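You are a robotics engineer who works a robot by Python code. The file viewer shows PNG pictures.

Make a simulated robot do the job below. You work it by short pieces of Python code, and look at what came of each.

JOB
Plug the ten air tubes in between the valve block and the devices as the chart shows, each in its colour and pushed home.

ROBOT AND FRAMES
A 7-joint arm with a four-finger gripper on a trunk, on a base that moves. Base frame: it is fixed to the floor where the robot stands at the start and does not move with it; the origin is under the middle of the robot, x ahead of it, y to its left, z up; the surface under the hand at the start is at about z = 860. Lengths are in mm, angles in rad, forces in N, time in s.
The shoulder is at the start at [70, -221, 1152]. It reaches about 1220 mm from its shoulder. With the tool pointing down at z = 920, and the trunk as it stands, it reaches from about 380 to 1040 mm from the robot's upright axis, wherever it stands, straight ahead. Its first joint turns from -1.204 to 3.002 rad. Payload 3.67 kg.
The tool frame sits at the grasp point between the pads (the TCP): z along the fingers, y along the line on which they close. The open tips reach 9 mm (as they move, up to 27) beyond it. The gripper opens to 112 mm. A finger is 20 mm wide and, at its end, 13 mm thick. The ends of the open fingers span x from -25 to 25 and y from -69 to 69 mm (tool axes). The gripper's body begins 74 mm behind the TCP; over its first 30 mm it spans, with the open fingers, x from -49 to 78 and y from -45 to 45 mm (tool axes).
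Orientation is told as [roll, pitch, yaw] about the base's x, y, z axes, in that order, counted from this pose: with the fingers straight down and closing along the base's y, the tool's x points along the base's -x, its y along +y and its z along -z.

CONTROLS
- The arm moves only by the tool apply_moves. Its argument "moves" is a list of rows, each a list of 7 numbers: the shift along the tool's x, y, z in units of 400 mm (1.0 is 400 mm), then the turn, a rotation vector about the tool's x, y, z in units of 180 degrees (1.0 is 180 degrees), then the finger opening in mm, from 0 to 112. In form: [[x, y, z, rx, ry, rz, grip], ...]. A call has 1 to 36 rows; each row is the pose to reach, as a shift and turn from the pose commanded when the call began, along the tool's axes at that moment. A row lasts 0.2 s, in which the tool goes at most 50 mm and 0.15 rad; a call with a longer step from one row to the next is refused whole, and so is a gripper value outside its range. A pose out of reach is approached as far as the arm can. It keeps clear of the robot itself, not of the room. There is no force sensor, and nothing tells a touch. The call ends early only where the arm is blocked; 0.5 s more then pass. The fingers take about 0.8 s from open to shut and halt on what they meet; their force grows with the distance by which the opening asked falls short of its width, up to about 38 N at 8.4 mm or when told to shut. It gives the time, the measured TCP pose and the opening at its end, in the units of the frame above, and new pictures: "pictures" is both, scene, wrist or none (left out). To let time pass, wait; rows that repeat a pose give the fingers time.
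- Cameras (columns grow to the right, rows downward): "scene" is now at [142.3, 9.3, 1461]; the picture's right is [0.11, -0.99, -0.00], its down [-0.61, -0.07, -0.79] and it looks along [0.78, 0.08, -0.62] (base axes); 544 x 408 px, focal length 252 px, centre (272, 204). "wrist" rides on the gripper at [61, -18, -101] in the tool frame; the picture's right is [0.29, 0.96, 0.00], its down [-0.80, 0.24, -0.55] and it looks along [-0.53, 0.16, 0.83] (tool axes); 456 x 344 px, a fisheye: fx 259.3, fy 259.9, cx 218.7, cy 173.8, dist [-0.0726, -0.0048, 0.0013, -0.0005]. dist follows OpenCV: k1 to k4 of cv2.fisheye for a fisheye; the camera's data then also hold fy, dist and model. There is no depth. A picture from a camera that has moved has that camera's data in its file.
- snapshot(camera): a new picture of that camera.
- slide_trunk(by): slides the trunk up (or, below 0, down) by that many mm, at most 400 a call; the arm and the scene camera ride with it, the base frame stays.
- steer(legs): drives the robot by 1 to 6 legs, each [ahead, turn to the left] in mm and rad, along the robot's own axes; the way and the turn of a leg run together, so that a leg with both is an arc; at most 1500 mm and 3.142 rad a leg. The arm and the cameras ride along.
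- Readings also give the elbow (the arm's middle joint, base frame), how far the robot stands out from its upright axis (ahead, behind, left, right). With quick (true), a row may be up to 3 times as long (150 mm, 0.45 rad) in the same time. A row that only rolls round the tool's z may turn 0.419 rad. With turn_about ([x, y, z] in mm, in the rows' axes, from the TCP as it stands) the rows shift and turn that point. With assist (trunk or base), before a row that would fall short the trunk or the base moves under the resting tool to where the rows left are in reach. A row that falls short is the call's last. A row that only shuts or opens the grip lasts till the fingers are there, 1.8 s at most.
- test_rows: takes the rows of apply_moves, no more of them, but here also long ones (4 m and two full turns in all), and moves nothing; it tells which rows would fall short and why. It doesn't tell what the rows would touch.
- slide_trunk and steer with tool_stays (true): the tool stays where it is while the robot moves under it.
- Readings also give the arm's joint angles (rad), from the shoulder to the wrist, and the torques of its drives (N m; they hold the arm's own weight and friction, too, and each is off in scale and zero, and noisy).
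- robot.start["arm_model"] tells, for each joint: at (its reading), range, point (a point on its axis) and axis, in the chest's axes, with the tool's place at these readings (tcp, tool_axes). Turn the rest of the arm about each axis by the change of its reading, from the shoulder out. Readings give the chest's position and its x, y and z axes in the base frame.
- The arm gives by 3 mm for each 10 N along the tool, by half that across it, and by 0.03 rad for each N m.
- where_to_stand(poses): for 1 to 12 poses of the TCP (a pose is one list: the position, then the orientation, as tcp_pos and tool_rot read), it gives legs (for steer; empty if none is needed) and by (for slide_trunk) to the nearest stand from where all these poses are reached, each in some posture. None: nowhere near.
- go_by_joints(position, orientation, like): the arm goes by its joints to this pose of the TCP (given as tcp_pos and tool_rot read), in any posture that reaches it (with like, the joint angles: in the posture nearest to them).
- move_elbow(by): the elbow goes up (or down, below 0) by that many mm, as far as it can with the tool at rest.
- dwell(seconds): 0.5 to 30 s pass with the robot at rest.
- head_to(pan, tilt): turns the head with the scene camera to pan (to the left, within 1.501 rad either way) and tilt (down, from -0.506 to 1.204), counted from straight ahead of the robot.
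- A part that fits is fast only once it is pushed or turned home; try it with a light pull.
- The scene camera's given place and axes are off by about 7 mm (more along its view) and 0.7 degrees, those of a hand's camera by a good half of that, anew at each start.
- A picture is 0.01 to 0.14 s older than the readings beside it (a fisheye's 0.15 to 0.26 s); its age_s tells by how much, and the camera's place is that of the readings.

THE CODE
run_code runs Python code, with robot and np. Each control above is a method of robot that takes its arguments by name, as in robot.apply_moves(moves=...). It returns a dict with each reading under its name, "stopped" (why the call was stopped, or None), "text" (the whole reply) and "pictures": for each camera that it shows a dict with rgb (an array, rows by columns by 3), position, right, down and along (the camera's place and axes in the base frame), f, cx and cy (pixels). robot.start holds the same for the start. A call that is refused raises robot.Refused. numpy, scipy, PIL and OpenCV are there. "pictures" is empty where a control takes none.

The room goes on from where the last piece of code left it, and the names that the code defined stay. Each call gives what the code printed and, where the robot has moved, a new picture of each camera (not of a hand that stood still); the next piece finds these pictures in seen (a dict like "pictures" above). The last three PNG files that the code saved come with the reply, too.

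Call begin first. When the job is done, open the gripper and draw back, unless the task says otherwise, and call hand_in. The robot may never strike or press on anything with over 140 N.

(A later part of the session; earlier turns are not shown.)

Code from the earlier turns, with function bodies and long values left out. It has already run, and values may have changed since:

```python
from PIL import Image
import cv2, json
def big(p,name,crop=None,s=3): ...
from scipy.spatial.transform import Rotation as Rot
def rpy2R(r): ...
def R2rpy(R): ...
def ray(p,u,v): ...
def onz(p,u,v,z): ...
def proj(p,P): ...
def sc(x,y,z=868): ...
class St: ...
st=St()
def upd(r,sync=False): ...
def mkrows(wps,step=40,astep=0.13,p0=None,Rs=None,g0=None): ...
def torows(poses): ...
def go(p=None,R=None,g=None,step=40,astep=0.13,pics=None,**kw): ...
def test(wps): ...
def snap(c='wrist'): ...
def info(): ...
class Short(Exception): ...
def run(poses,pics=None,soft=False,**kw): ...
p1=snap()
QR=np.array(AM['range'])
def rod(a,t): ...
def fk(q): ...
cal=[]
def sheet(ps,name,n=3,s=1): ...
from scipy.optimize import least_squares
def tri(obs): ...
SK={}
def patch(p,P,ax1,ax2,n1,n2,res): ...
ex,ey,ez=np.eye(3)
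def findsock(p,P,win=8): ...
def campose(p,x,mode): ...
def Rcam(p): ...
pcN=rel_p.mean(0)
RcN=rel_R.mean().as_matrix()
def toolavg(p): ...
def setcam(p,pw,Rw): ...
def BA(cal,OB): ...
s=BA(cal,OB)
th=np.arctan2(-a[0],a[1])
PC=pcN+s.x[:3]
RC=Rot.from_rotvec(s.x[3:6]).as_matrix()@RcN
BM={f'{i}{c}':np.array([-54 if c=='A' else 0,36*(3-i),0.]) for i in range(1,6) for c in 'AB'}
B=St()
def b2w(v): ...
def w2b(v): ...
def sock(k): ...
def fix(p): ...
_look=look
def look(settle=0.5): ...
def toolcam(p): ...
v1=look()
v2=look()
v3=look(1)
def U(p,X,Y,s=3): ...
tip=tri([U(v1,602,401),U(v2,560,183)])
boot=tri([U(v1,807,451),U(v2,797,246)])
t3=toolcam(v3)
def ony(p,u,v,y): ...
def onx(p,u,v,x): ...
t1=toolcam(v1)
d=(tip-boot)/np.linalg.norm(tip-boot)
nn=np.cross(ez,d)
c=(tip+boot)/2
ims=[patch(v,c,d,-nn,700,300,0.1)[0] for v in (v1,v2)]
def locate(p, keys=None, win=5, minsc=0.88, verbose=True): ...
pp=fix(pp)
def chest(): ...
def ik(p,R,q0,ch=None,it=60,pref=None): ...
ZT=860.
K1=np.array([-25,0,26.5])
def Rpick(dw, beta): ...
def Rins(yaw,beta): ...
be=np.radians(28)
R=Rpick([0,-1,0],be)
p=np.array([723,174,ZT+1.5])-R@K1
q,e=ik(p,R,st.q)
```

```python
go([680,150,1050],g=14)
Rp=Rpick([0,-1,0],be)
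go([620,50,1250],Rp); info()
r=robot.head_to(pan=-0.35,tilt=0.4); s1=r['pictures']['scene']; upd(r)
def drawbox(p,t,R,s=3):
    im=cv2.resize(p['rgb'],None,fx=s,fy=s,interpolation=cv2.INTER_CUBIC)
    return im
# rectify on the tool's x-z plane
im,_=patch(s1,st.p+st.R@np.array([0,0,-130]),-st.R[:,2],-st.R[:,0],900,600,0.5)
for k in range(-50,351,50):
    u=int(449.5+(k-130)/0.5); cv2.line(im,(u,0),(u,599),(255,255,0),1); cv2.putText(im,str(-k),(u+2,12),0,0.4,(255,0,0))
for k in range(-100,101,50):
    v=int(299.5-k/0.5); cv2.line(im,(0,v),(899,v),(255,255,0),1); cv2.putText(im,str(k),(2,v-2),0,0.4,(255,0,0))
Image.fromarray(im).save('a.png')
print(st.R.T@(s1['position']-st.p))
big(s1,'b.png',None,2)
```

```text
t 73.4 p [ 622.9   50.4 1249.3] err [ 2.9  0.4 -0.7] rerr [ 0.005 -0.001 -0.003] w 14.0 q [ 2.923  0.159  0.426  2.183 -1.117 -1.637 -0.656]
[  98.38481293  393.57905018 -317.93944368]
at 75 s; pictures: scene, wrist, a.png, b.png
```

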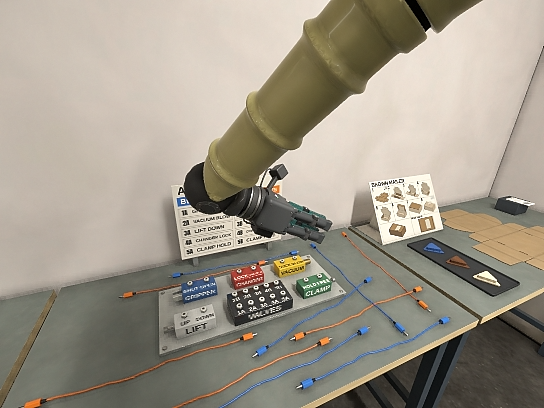

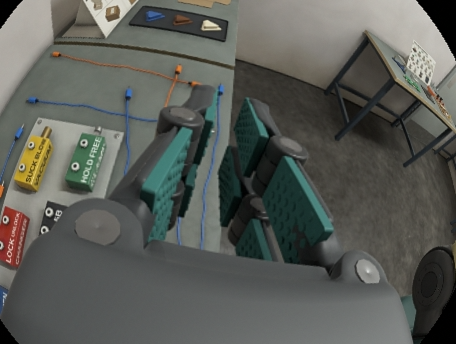

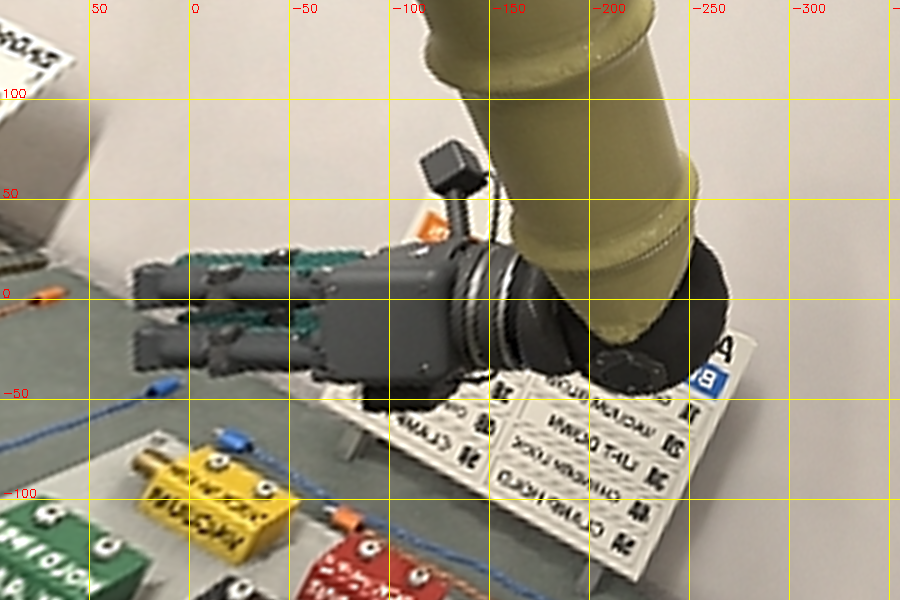

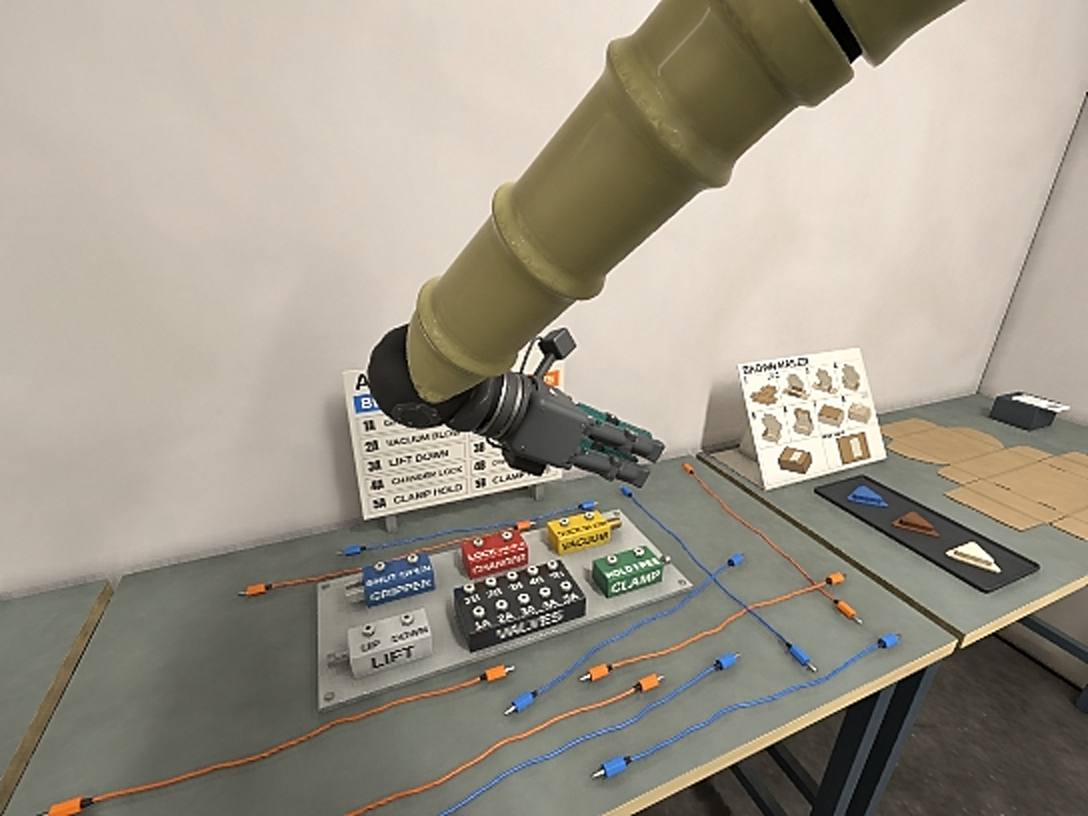

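```python
BL=27.; SL=16.; HR=8.0
def cscore(rgb,col):
    f=rgb.astype(np.float32); r,g,b=f[...,0],f[...,1],f[...,2]
    if col=='o': return np.clip(((r-b)/(r+b+30)-0.06)/0.36,0,1)*(r>g)
    return np.clip(((b-r)/(r+b+30)-0.04)/0.36,0,1)*np.clip((b-g)/(b+g+30)/0.08,0,1)
def hexpts(c,d,up,roll=0):
    s=np.cross(up,d); a=np.arange(6)*np.pi/3+roll
    ring=HR*(np.cos(a)[:,None]*s+np.sin(a)[:,None]*up)
    return np.vstack([c+ring-d*BL/2,c+ring+d*BL/2])
from scipy.spatial import ConvexHull
def hullsd(uv,G):
    eq=ConvexHull(uv).equations
    return (G@eq[:,:2].T+eq[:,2]).max(-1)
def fitplug(p,c0,h0,col,z=ZT+7,freez=False,show=None):
    S=cscore(p['rgb'],col); x=np.array([c0[0],c0[1],h0,z],float)
    for sig in (3,1.2,0.6):
        def pts(x):
            d=np.array([np.cos(x[2]),np.sin(x[2]),0]); return proj(p,hexpts(np.array([x[0],x[1],x[3]]),d,ez))
        uv=pts(x); m=int(3+3*sig)
        u0,v0=np.maximum(uv.min(0).astype(int)-m,0);u1,v1_=np.minimum(uv.max(0).astype(int)+m,[S.shape[1]-1,S.shape[0]-1])
        G=np.stack(np.meshgrid(np.arange(u0,u1+1),np.arange(v0,v1_+1)),-1).astype(float)
        Sb=cv2.GaussianBlur(S,(0,0),sig) if sig>1 else S; T=Sb[v0:v1_+1,u0:u1+1]
        def f(x): return np.r_[(1/(1+np.exp(np.clip((hullsd(pts(x),G)-0.3)/(sig*0.65),-30,30)))-T).ravel(),(x[3]-z)*(0.1 if freez else 100)]
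        s=least_squares(f,x,x_scale=[1,1,.05,1],diff_step=None,max_nfev=30); x=s.x
    d=np.array([np.cos(x[2]),np.sin(x[2]),0]); c=np.array([x[0],x[1],x[3]])
    return c,d,np.sqrt(np.mean(s.fun**2))
def overlay(p,c,d,up=ez,s=3,roll=0,pts=(),im=None):
    if im is None: im=cv2.resize(p['rgb'],None,fx=s,fy=s,interpolation=cv2.INTER_CUBIC)
    I=lambda uv:np.round((uv+.5)*s-.5).astype(np.int32)
    if c is not None:
        uv=proj(p,hexpts(c,d,up,roll)); cv2.polylines(im,[I(uv[ConvexHull(uv).vertices])],True,(255,255,0),1)
        a=np.linspace(0,2*np.pi,17)[:,None]; ring=c+d*(BL/2+SL)+3*(np.cos(a)*up+np.sin(a)*np.cross(up,d))
        cv2.polylines(im,[I(proj(p,ring))],True,(255,0,255),1)
    for P in pts: cv2.drawMarker(im,tuple(map(int,I(proj(p,P)))),(0,255,0),cv2.MARKER_CROSS,9,1)
    return im
def save(im,name='a.png'): Image.fromarray(im).save(name)
for v in (v1,v2):
    print(fitplug(v,[723,171],-np.pi/2,'o'),fitplug(v,[723,171],-np.pi/2,'o',freez=True))
def pickpose(c,d,beta,back=4.0,h=1.5):
    R=Rpick(d,beta); k=np.array([c[0],c[1],ZT+h])-back*np.array([d[0],d[1],0]); return k-R@K1,R
c,d,_=fitplug(v2,[723,171],-np.pi/2,'o')
p,R=pickpose(c,d,be)
go(p+[0,0,150],R,g=36); go(p+[0,0,45]+d*(-15)); v=look(); info()
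c2,d2,e=fitplug(v,c,np.arctan2(d[1],d[0]),'o'); print(c2,d2,e)
save(overlay(v,c2,d2))
r=robot.head_to(pan=-0.25,tilt=0.75); big(r['pictures']['scene'],'b.png',(130,100,400,320),4)
```

```text
(array([722.56314006, 171.72875251, 866.99993029]), array([ 0.02075331, -0.99978463,  0.        ]), np.float64(0.07814627360760877)) (array([722.76309133, 172.26668118, 864.61000313]), array([ 0.02007355, -0.99979851,  0.        ]), np.float64(0.07260155280547767))
(array([722.59185149, 170.4551176 , 867.00006111]), array([ 0.02072794, -0.99978515,  0.        ]), np.float64(0.07711209614112974)) (array([722.02274547, 170.29845638, 868.11576518]), array([ 0.02415421, -0.99970824,  0.        ]), np.float64(0.07519756347010993))
t 78.8 p [723.1 203.9 939.9] err [ 1.1  2.8 -1.1] rerr [-0.001 -0.001 -0.002] w 35.8 q [ 2.286 -0.187  0.452  1.894 -1.101 -1.457 -0.274]
[723.45889761 169.90984358 866.99983325] [ 0.00429004 -0.9999908   0.        ] 0.1741722576431531
at 80 s; pictures: scene, wrist, a.png, b.png
```

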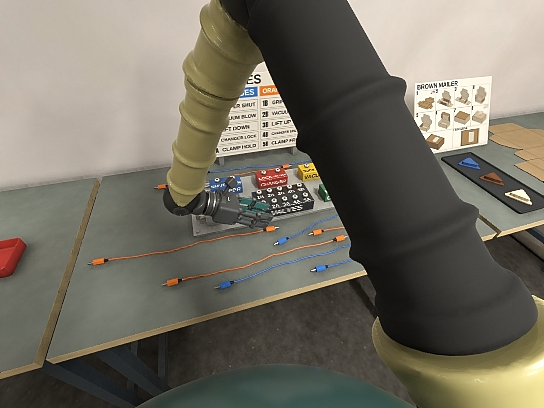

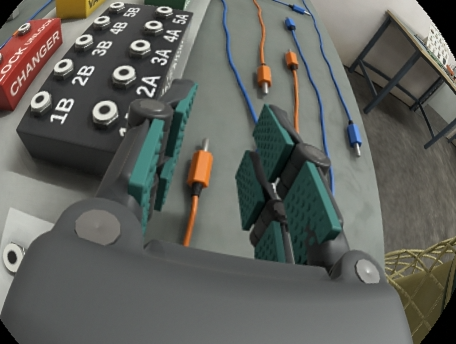

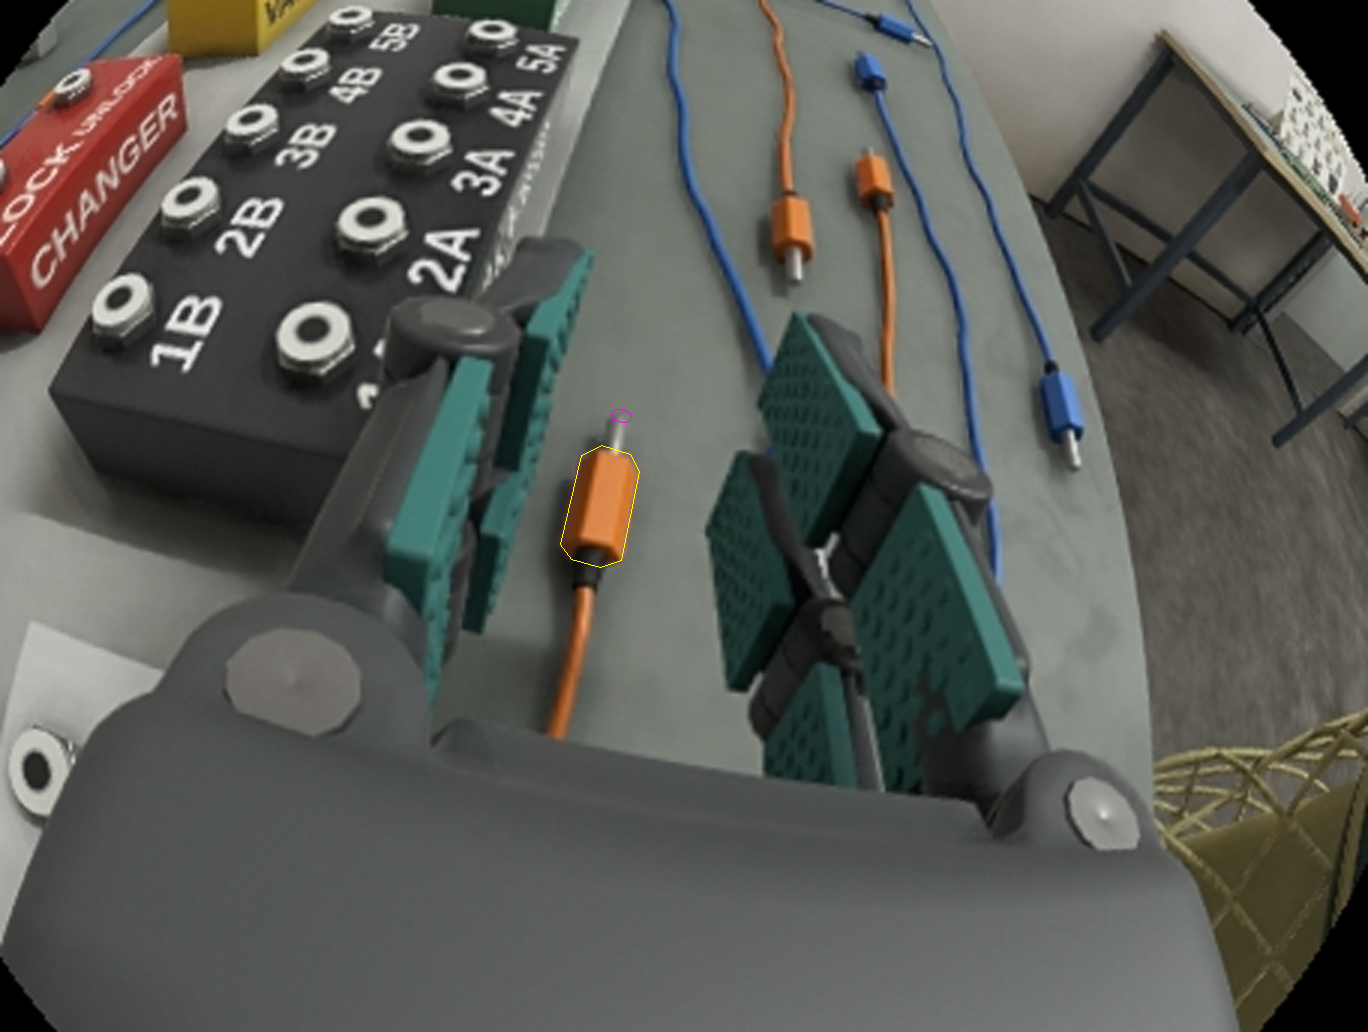

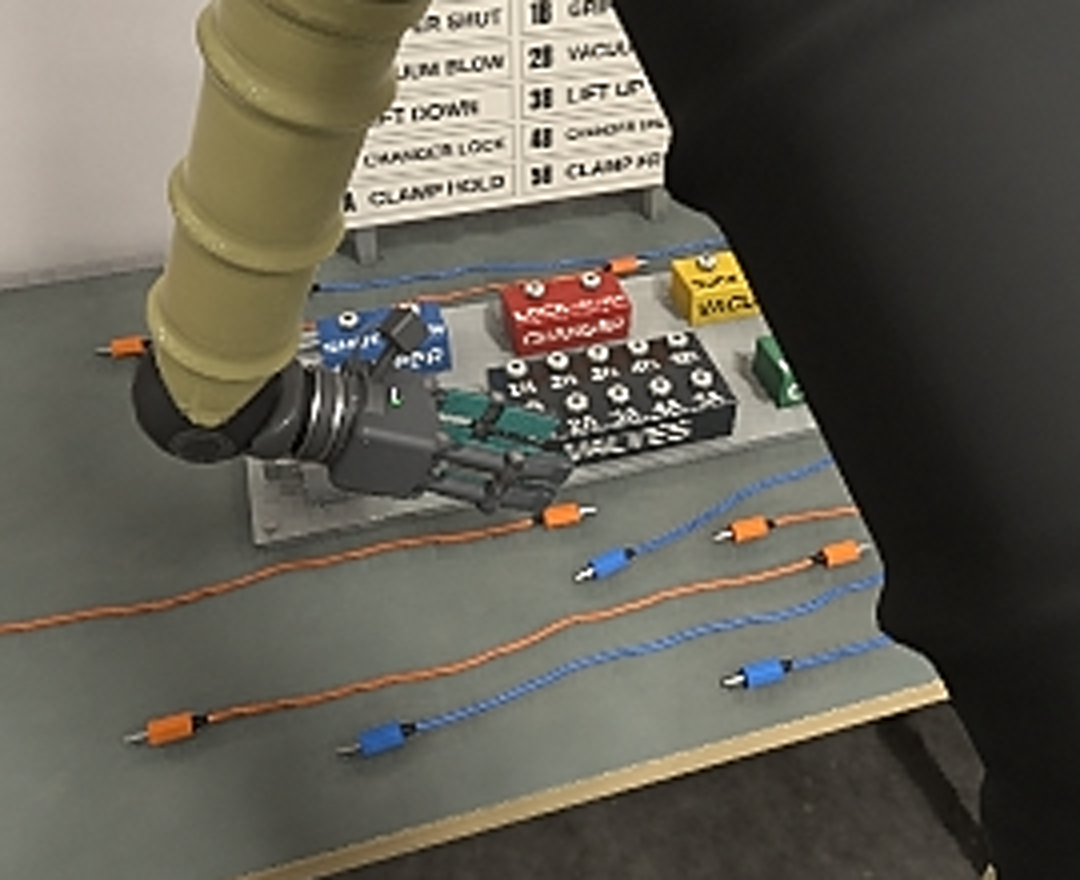

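```python
def meas(r):
    p=dict(r['pictures']['wrist']); p['tp']=st.p.copy(); p['tR']=st.R.copy(); p['w']=st.w; return fix(p)
def step_to(p,R=None,g=None,hold=2,step=15):
    R=st.cR if R is None else R; g=st.g if g is None else g
    ps=mkrows([(p,R,g)],step=step,astep=0.08); ps+= [ps[-1]]*hold
    r=run(ps,pics='wrist'); return meas(r)
c=np.array([722.7,170.8,867]); d=np.array([0.018,-1,0]); d/=np.linalg.norm(d)
p,R=pickpose(c,d,be)
for dz in (25,15,10,7):
    v=step_to(p+[0,0,dz],R,30)
    print(dz,(v['t']-st.cp).round(1),(st.p-st.cp).round(1),Rot.from_matrix(v['R']@R.T).as_rotvec().round(4),st.r['t'],st.tau)
for i in range(3):
    v=step_to(st.cp); print((v['t']-st.cp).round(1),(st.p-st.cp).round(1),Rot.from_matrix(v['R']@R.T).as_rotvec().round(4),st.r['t'],st.tau)
c2,d2,e=fitplug(v,c,np.arctan2(d[1],d[0]),'o'); print(c2,d2,e)
save(overlay(v,c2,d2))
```

```text
25 [ 0.9  0.3 -1.5] [ 0.8  0.7 -2.4] [-0.002   0.0009 -0.0026] 81.5 [40.75  6.36  3.52 -9.56 -0.93 -1.35 -0.08]
15 [0.6 0.3 0.6] [0.7 0.7 0.1] [-0.001   0.0004 -0.0016] 82.3 [40.93  6.32  2.96 -8.9  -1.07 -1.33  0.  ]
10 [0.4 1.2 1.3] [1.2 2.  1.7] [-0.0011  0.0005 -0.0021] 82.9 [41.27  5.99  2.17 -9.58 -0.93 -1.39  0.  ]
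7 [ 0.  -0.3  1.1] [-0.   0.   1.3] [-0.0015  0.0003 -0.0016] 83.7 [40.42  6.8   3.05 -9.27 -0.87 -1.45  0.  ]
[ 0.1 -0.4  0.8] [ 0.1 -0.2  1. ] [-0.0004  0.0014 -0.0029] 84.4 [40.91  5.64  2.61 -9.36 -0.83 -1.5  -0.08]
[ 0.2 -0.4  0.8] [ 0.1 -0.1  1. ] [-0.0004  0.0014 -0.0029] 85.1 [ 4.131e+01  7.020e+00  2.650e+00 -9.390e+00 -8.000e-01 -1.420e+00
 -1.000e-02]
[ 0.2 -0.4  0.8] [ 0.1 -0.1  1. ] [-0.0004  0.0014 -0.0029] 85.8 [ 4.063e+01  6.210e+00  2.870e+00 -9.660e+00 -8.300e-01 -1.450e+00
  4.000e-02]
[723.22161231 169.85920526 866.99959022] [-0.0119892  -0.99992813  0.        ] 0.19645297378446838
at 86 s; pictures: scene, wrist, a.png
```

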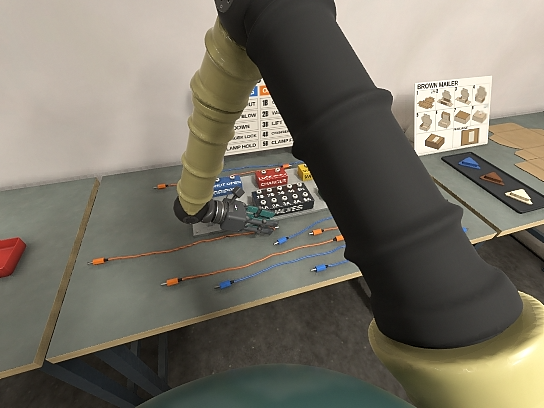

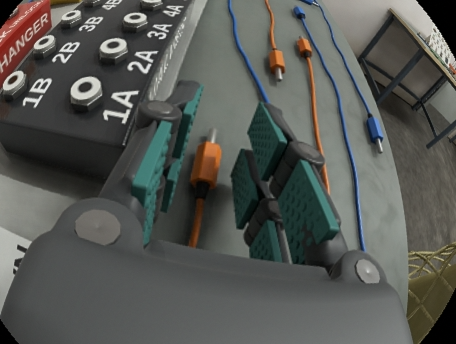

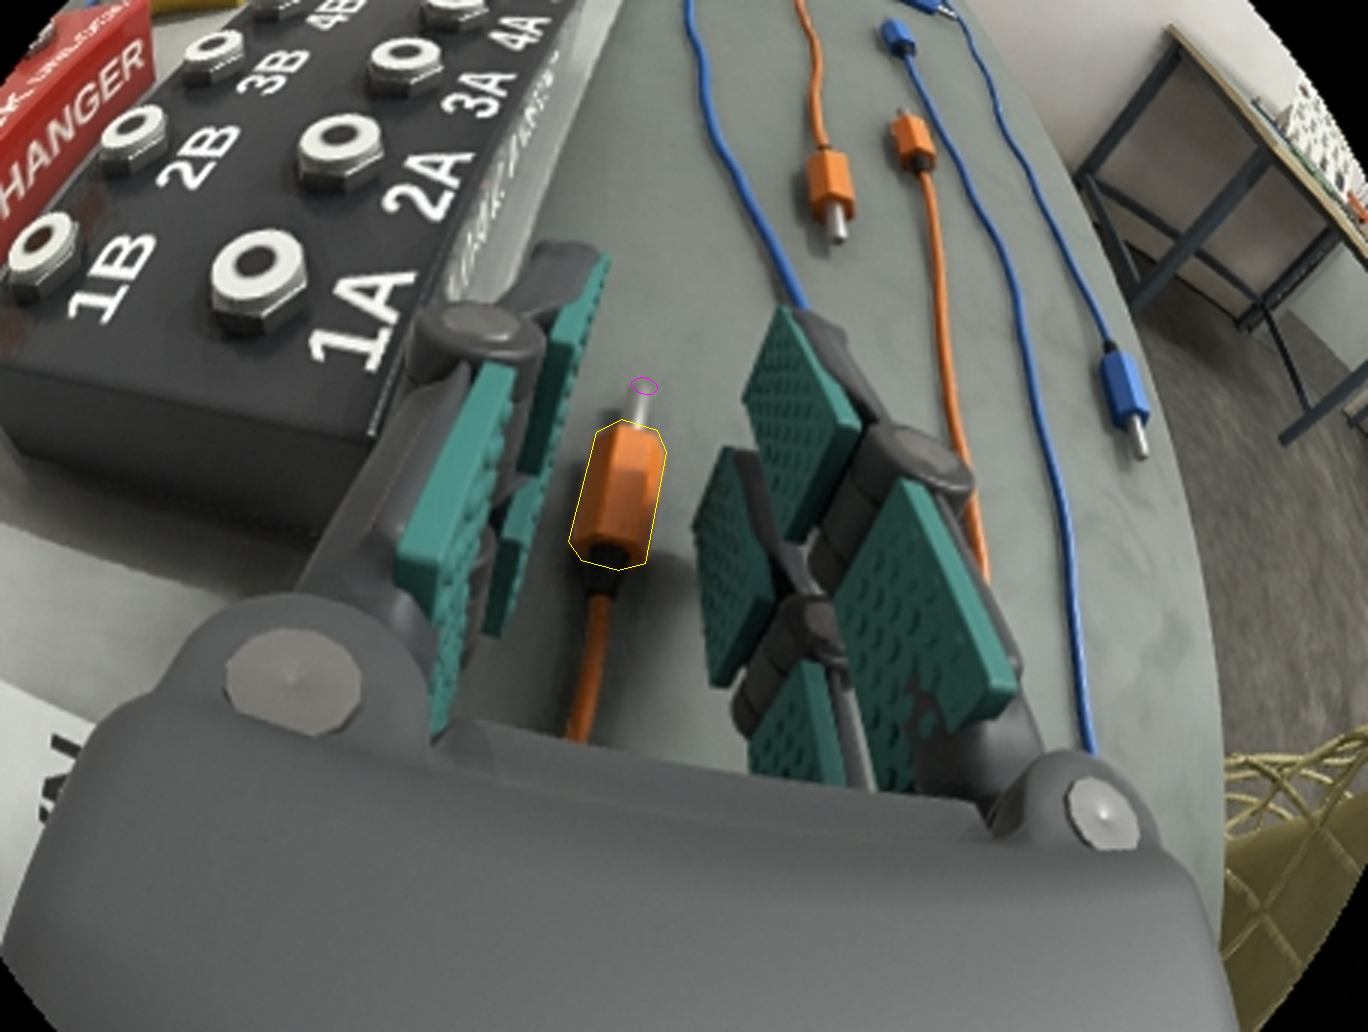

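```python
for dz in (5,3.5,2,0.5,-1,-2.5,-4):
    v=step_to(p+[0,0,dz],R,30)
    k=v['t']+v['R']@K1
    print(dz,'K1z',(k[2]-ZT).round(1),(v['t']-st.cp).round(1),Rot.from_matrix(v['R']@R.T).as_rotvec().round(4),st.tau)
    if abs(st.tau[5]+1.42)>0.6: break
save(overlay(v,c,d))
```

```text
5 K1z 7.6 [-1.   0.1  1.1] [-0.0002  0.0013 -0.0018] [ 4.185e+01  7.000e+00  3.430e+00 -9.470e+00 -9.000e-01 -1.320e+00
  3.000e-02]
3.5 K1z 7.0 [1. 1. 2.] [-0.0006  0.0006 -0.0007] [ 4.112e+01  5.350e+00  2.930e+00 -9.540e+00 -9.500e-01 -1.510e+00
 -2.000e-02]
2 K1z 4.9 [0.9 0.9 1.4] [-0.0023  0.0012 -0.0016] [42.22  5.81  3.17 -9.71 -0.84 -1.5   0.  ]
0.5 K1z 3.3 [1.2 0.5 1.2] [-0.0028  0.0002 -0.0015] [ 4.146e+01  6.130e+00  2.440e+00 -9.360e+00 -7.800e-01 -1.500e+00
 -4.000e-02]
-1 K1z 1.3 [1.3 0.5 0.8] [-0.0002  0.0007 -0.0014] [ 40.76   5.65   2.83 -10.06  -0.78  -1.39   0.  ]
-2.5 K1z 0.8 [0.7 0.9 1.8] [-0.0021 -0.     -0.0002] [ 4.136e+01  6.150e+00  2.500e+00 -9.720e+00 -8.900e-01 -1.140e+00
  1.000e-02]
-4 K1z 0.8 [0.8 1.  3.3] [-0.0053  0.     -0.0011] [ 3.773e+01  4.770e+00  1.720e+00 -8.490e+00 -4.000e-01 -4.200e-01
  2.000e-02]
at 91 s; pictures: scene, wrist, a.png
```

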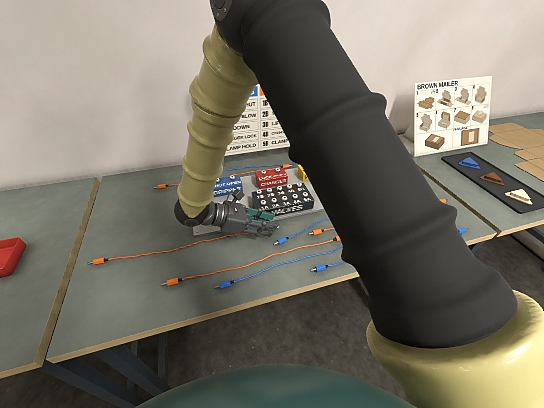

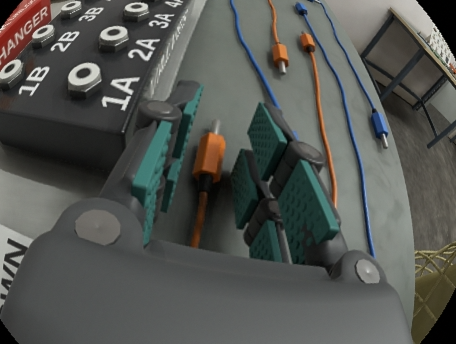

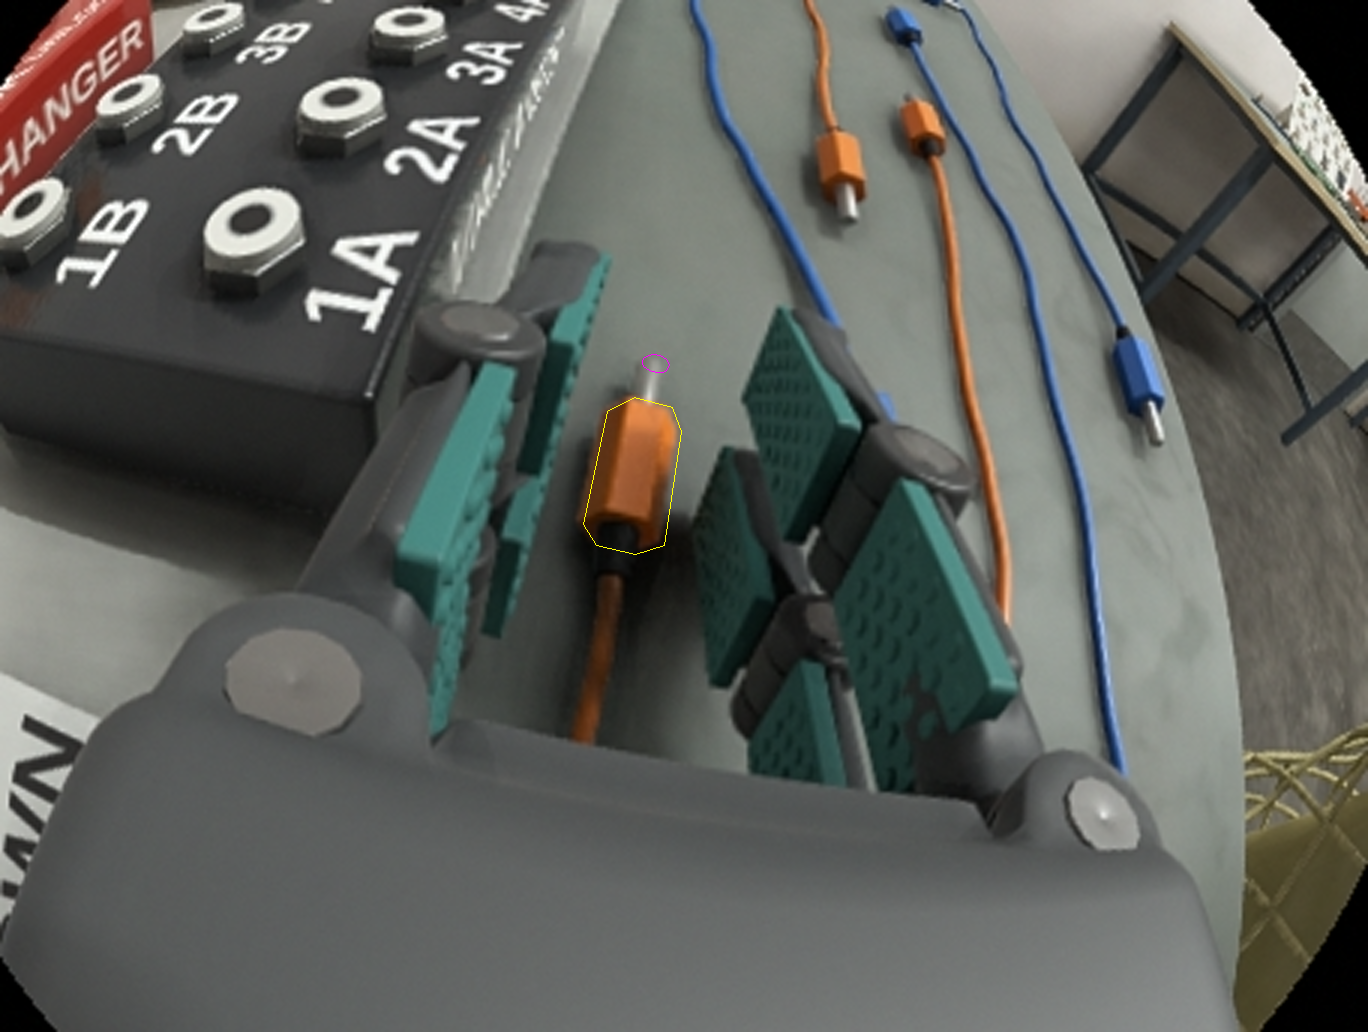

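```python
v=step_to(p+[0,0,-0.3],R,30); print((v['t']+v['R']@K1)[2]-ZT,st.tau)
def grip(g,hold=2):
    ps=[(st.cp,st.cR,g)]*(1+hold); return meas(run(ps,pics='wrist'))
vg=grip(0); print(st.w,(vg['t']+vg['R']@K1)[2]-ZT,st.tau)
ch=vg['R'].T@(c-vg['t']); dh=vg['R'].T@d; print(ch,dh)
ch[1]=0; dh[1]=0; dh/=np.linalg.norm(dh); nh=np.array([dh[2],0,-dh[0]])
im1=overlay(toolcam(vg),ch,dh,nh,s=5)[300:1200,700:1500]
v=step_to(st.cp+[0,0,40]); print(st.w,st.tau)
im2=overlay(toolcam(v),ch,dh,nh,s=5)[300:1200,700:1500]
save(np.hstack([im1,im2]))
```

```text
1.6811528298544545 [ 40.92   6.22   2.07 -10.09  -0.83  -1.42   0.18]
16.1 1.3425930774715198 [ 41.47   6.03   2.95 -10.18  -0.9   -1.39  -0.05]
[-18.5858116   -0.13053508  26.52492746] [ 4.67736740e-01 -2.49046281e-04  8.83867796e-01]
16.1 [40.69  6.36  2.66 -9.68 -0.84 -1.55  0.09]
at 94 s; pictures: scene, wrist, a.png
```

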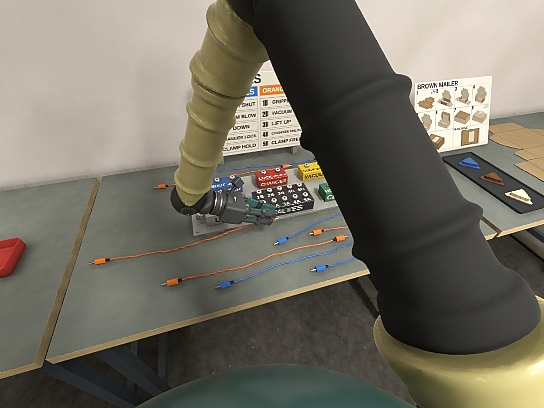

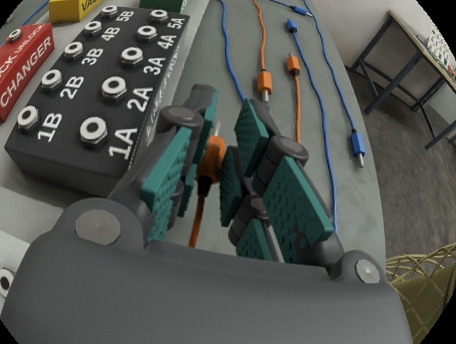

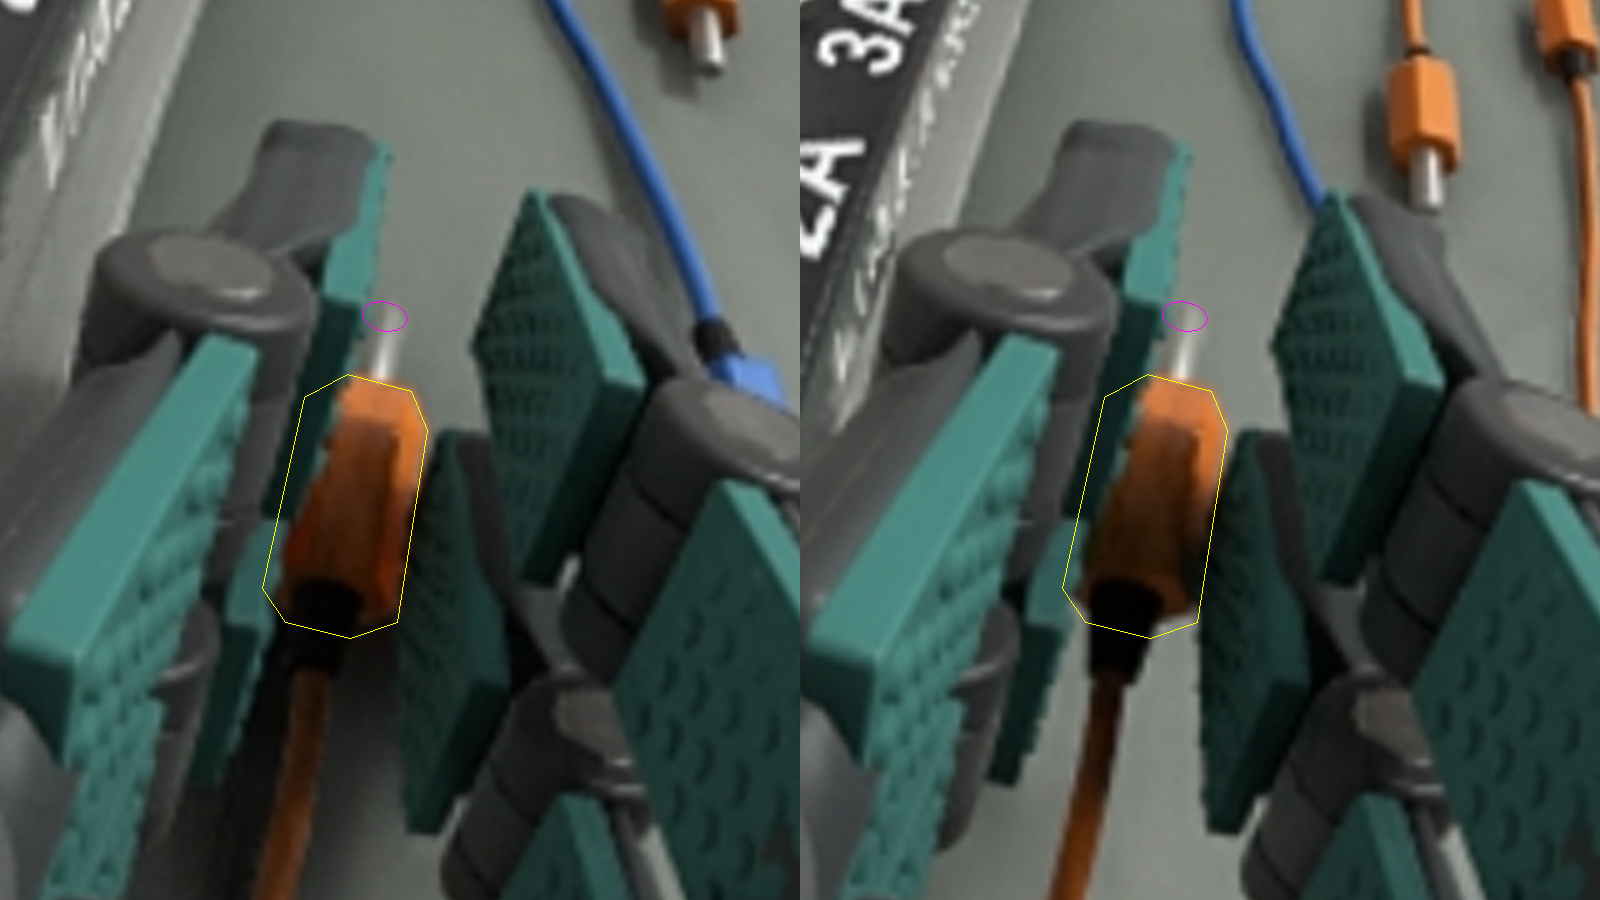

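```python
H=St(); H.c=ch.copy(); H.d=dh.copy(); H.col='o'
def Hn(): 
    n=np.cross([0,1,0],H.d); return n/np.linalg.norm(n)
def Htip(): return H.c+H.d*(BL/2+SL)
def Rplug(heading,elev=-np.pi/2):
    # plug axis at elevation elev (0 flat, -pi/2 down); heading = direction of the plug when flat = side on which the hand stands when down
    hv=np.array([np.cos(heading),np.sin(heading),0]); dw=np.cos(elev)*hv+np.sin(elev)*ez; nw=-np.sin(elev)*hv+np.cos(elev)*ez
    A=np.array([H.d,Hn(),np.cross(H.d,Hn())]).T; Bm=np.array([dw,nw,np.cross(dw,nw)]).T
    return Bm@A.T
def tippose(tip,heading,elev=-np.pi/2):
    R=Rplug(heading,elev); return np.asarray(tip,float)-R@Htip(),R
def curtip(): return st.cp+st.cR@Htip()
def tippath(wps,g=0,step=25,astep=0.1):
    # wps: list of (tip,heading,elev); interpolates in these coordinates
    out=[]
    for a,b in zip(wps[:-1],wps[1:]):
        n=max(1,int(np.ceil(max(np.linalg.norm(np.array(b[0])-a[0])/step,np.hypot(b[1]-a[1],b[2]-a[2])/astep))))
        for i in range(1,n+1):
            s=i/n; out.append((*tippose(np.array(a[0])*(1-s)+np.array(b[0])*s,a[1]*(1-s)+b[1]*s,a[2]*(1-s)+b[2]*s),g))
    return out
def testp(poses):
    n=len(poses); idx=sorted(set(np.linspace(0,n-1,min(n,36)).round().astype(int)))
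    return robot.test_rows(moves=torows([poses[i] for i in idx]))['text']
h0=np.arctan2(d[1],d[0]); t0=curtip()
path=tippath([(t0,h0,0),(t0+[0,10,70],h0,-0.3),([735,170,975],h0,-np.pi/2)])
print(testp(path)); run(path); v=look(); info()
save(overlay(toolcam(v),H.c,H.d,Hn())); big(snap('scene'),'b.png',(60,80,400,320),4)
```

```text
every row is in reach
t 98.3 p [ 736.3  140.5 1019.4] err [ 0.8 -0.7  0.1] rerr [0.004 0.003 0.001] w 16.1 q [ 2.349  0.906  0.721  2.039 -0.822 -0.876 -0.916]
at 98 s; pictures: scene, wrist, a.png, b.png
```

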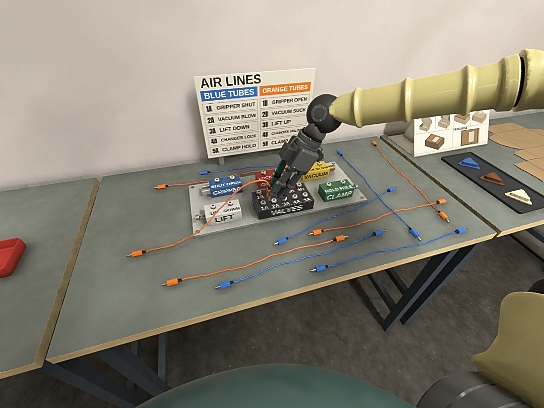

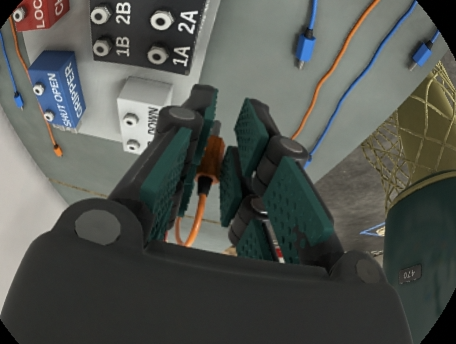

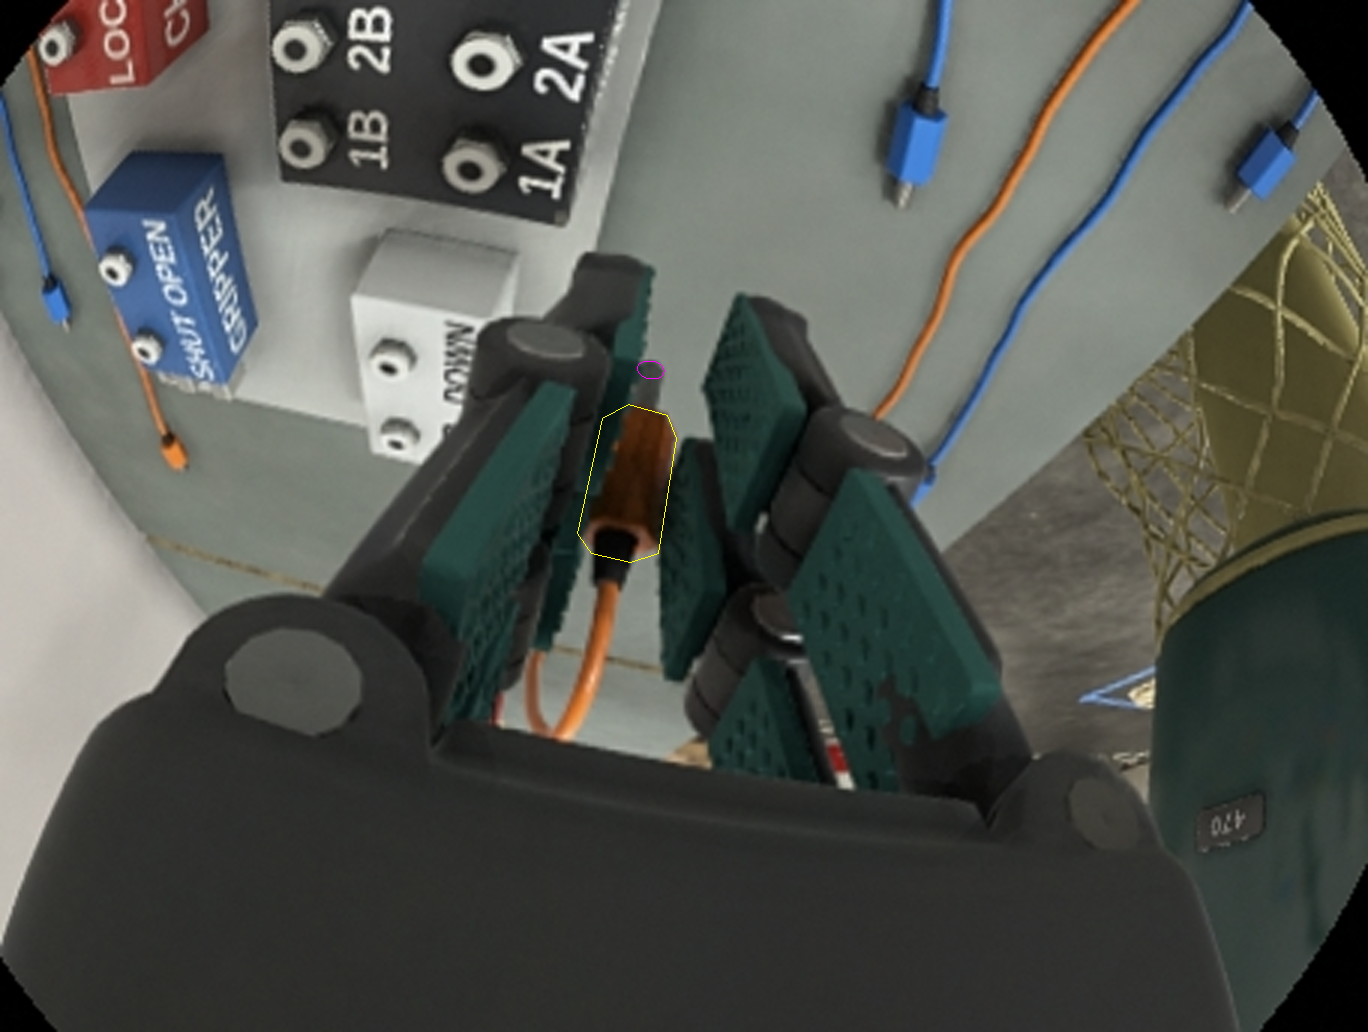

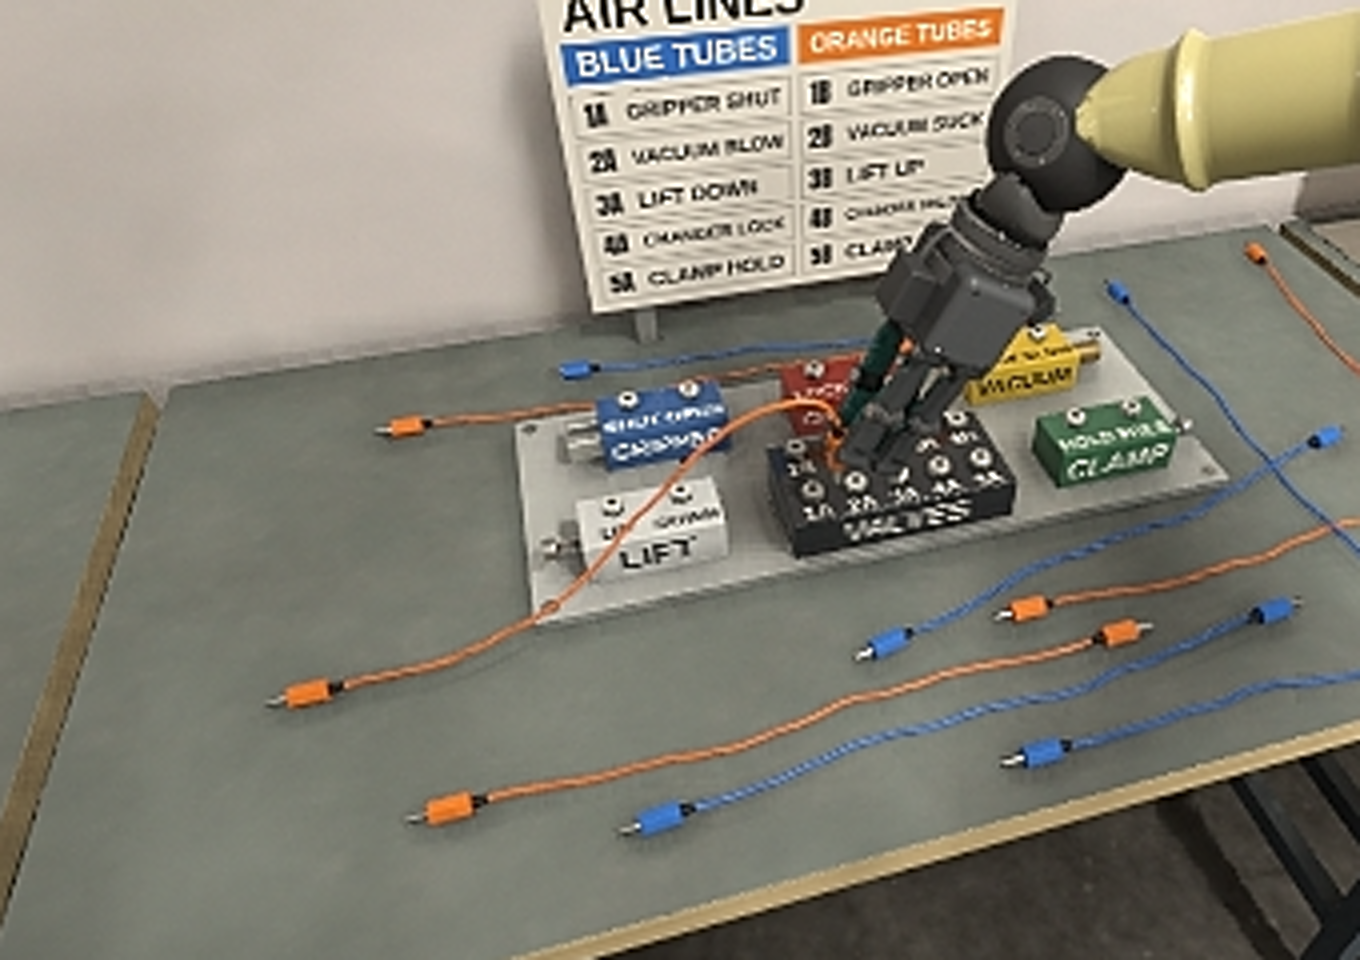

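```python
hd=-np.pi+B.th; S=sock('1B')
path=tippath([(curtip(),h0,-np.pi/2),(S+[0,0,40],hd,-np.pi/2),(S+[0,0,12],hd,-np.pi/2)])
print(testp(path)); run(path); v=locate(look()); info()
def tipw(v): return v['t']+v['R']@Htip()
print('tip-sock',(tipw(v)-S).round(2))
def showins(v,S,s=6):
    im=overlay(v,v['t']+v['R']@H.c,v['R']@H.d,v['R']@Hn(),s=s,pts=[S])
    return im[70*s:230*s,150*s:290*s]
save(showins(v,S)); big(v,'b.png')
```

```text
every row is in reach
locate ['1A', '2A', '2B', '3A', '3B', '4A', '4B', '5A', '5B', 'UNLOCK', 'DOWN', 'UP', 'SUCK'] dx [-0.5  0.2 -0.3] [-0.0006 -0.0001 -0.0013] px 0.08
t 103.5 p [822.2 178.2 975.9] err [2.6 0.6 1.6] rerr [ 0.001 -0.001 -0.001] w 16.1 q [ 2.597 -0.089  0.084  2.094 -0.661 -0.012  0.747]
tip-sock [ 1.62  1.58 13.42]
at 104 s; pictures: scene, wrist, a.png, b.png
```

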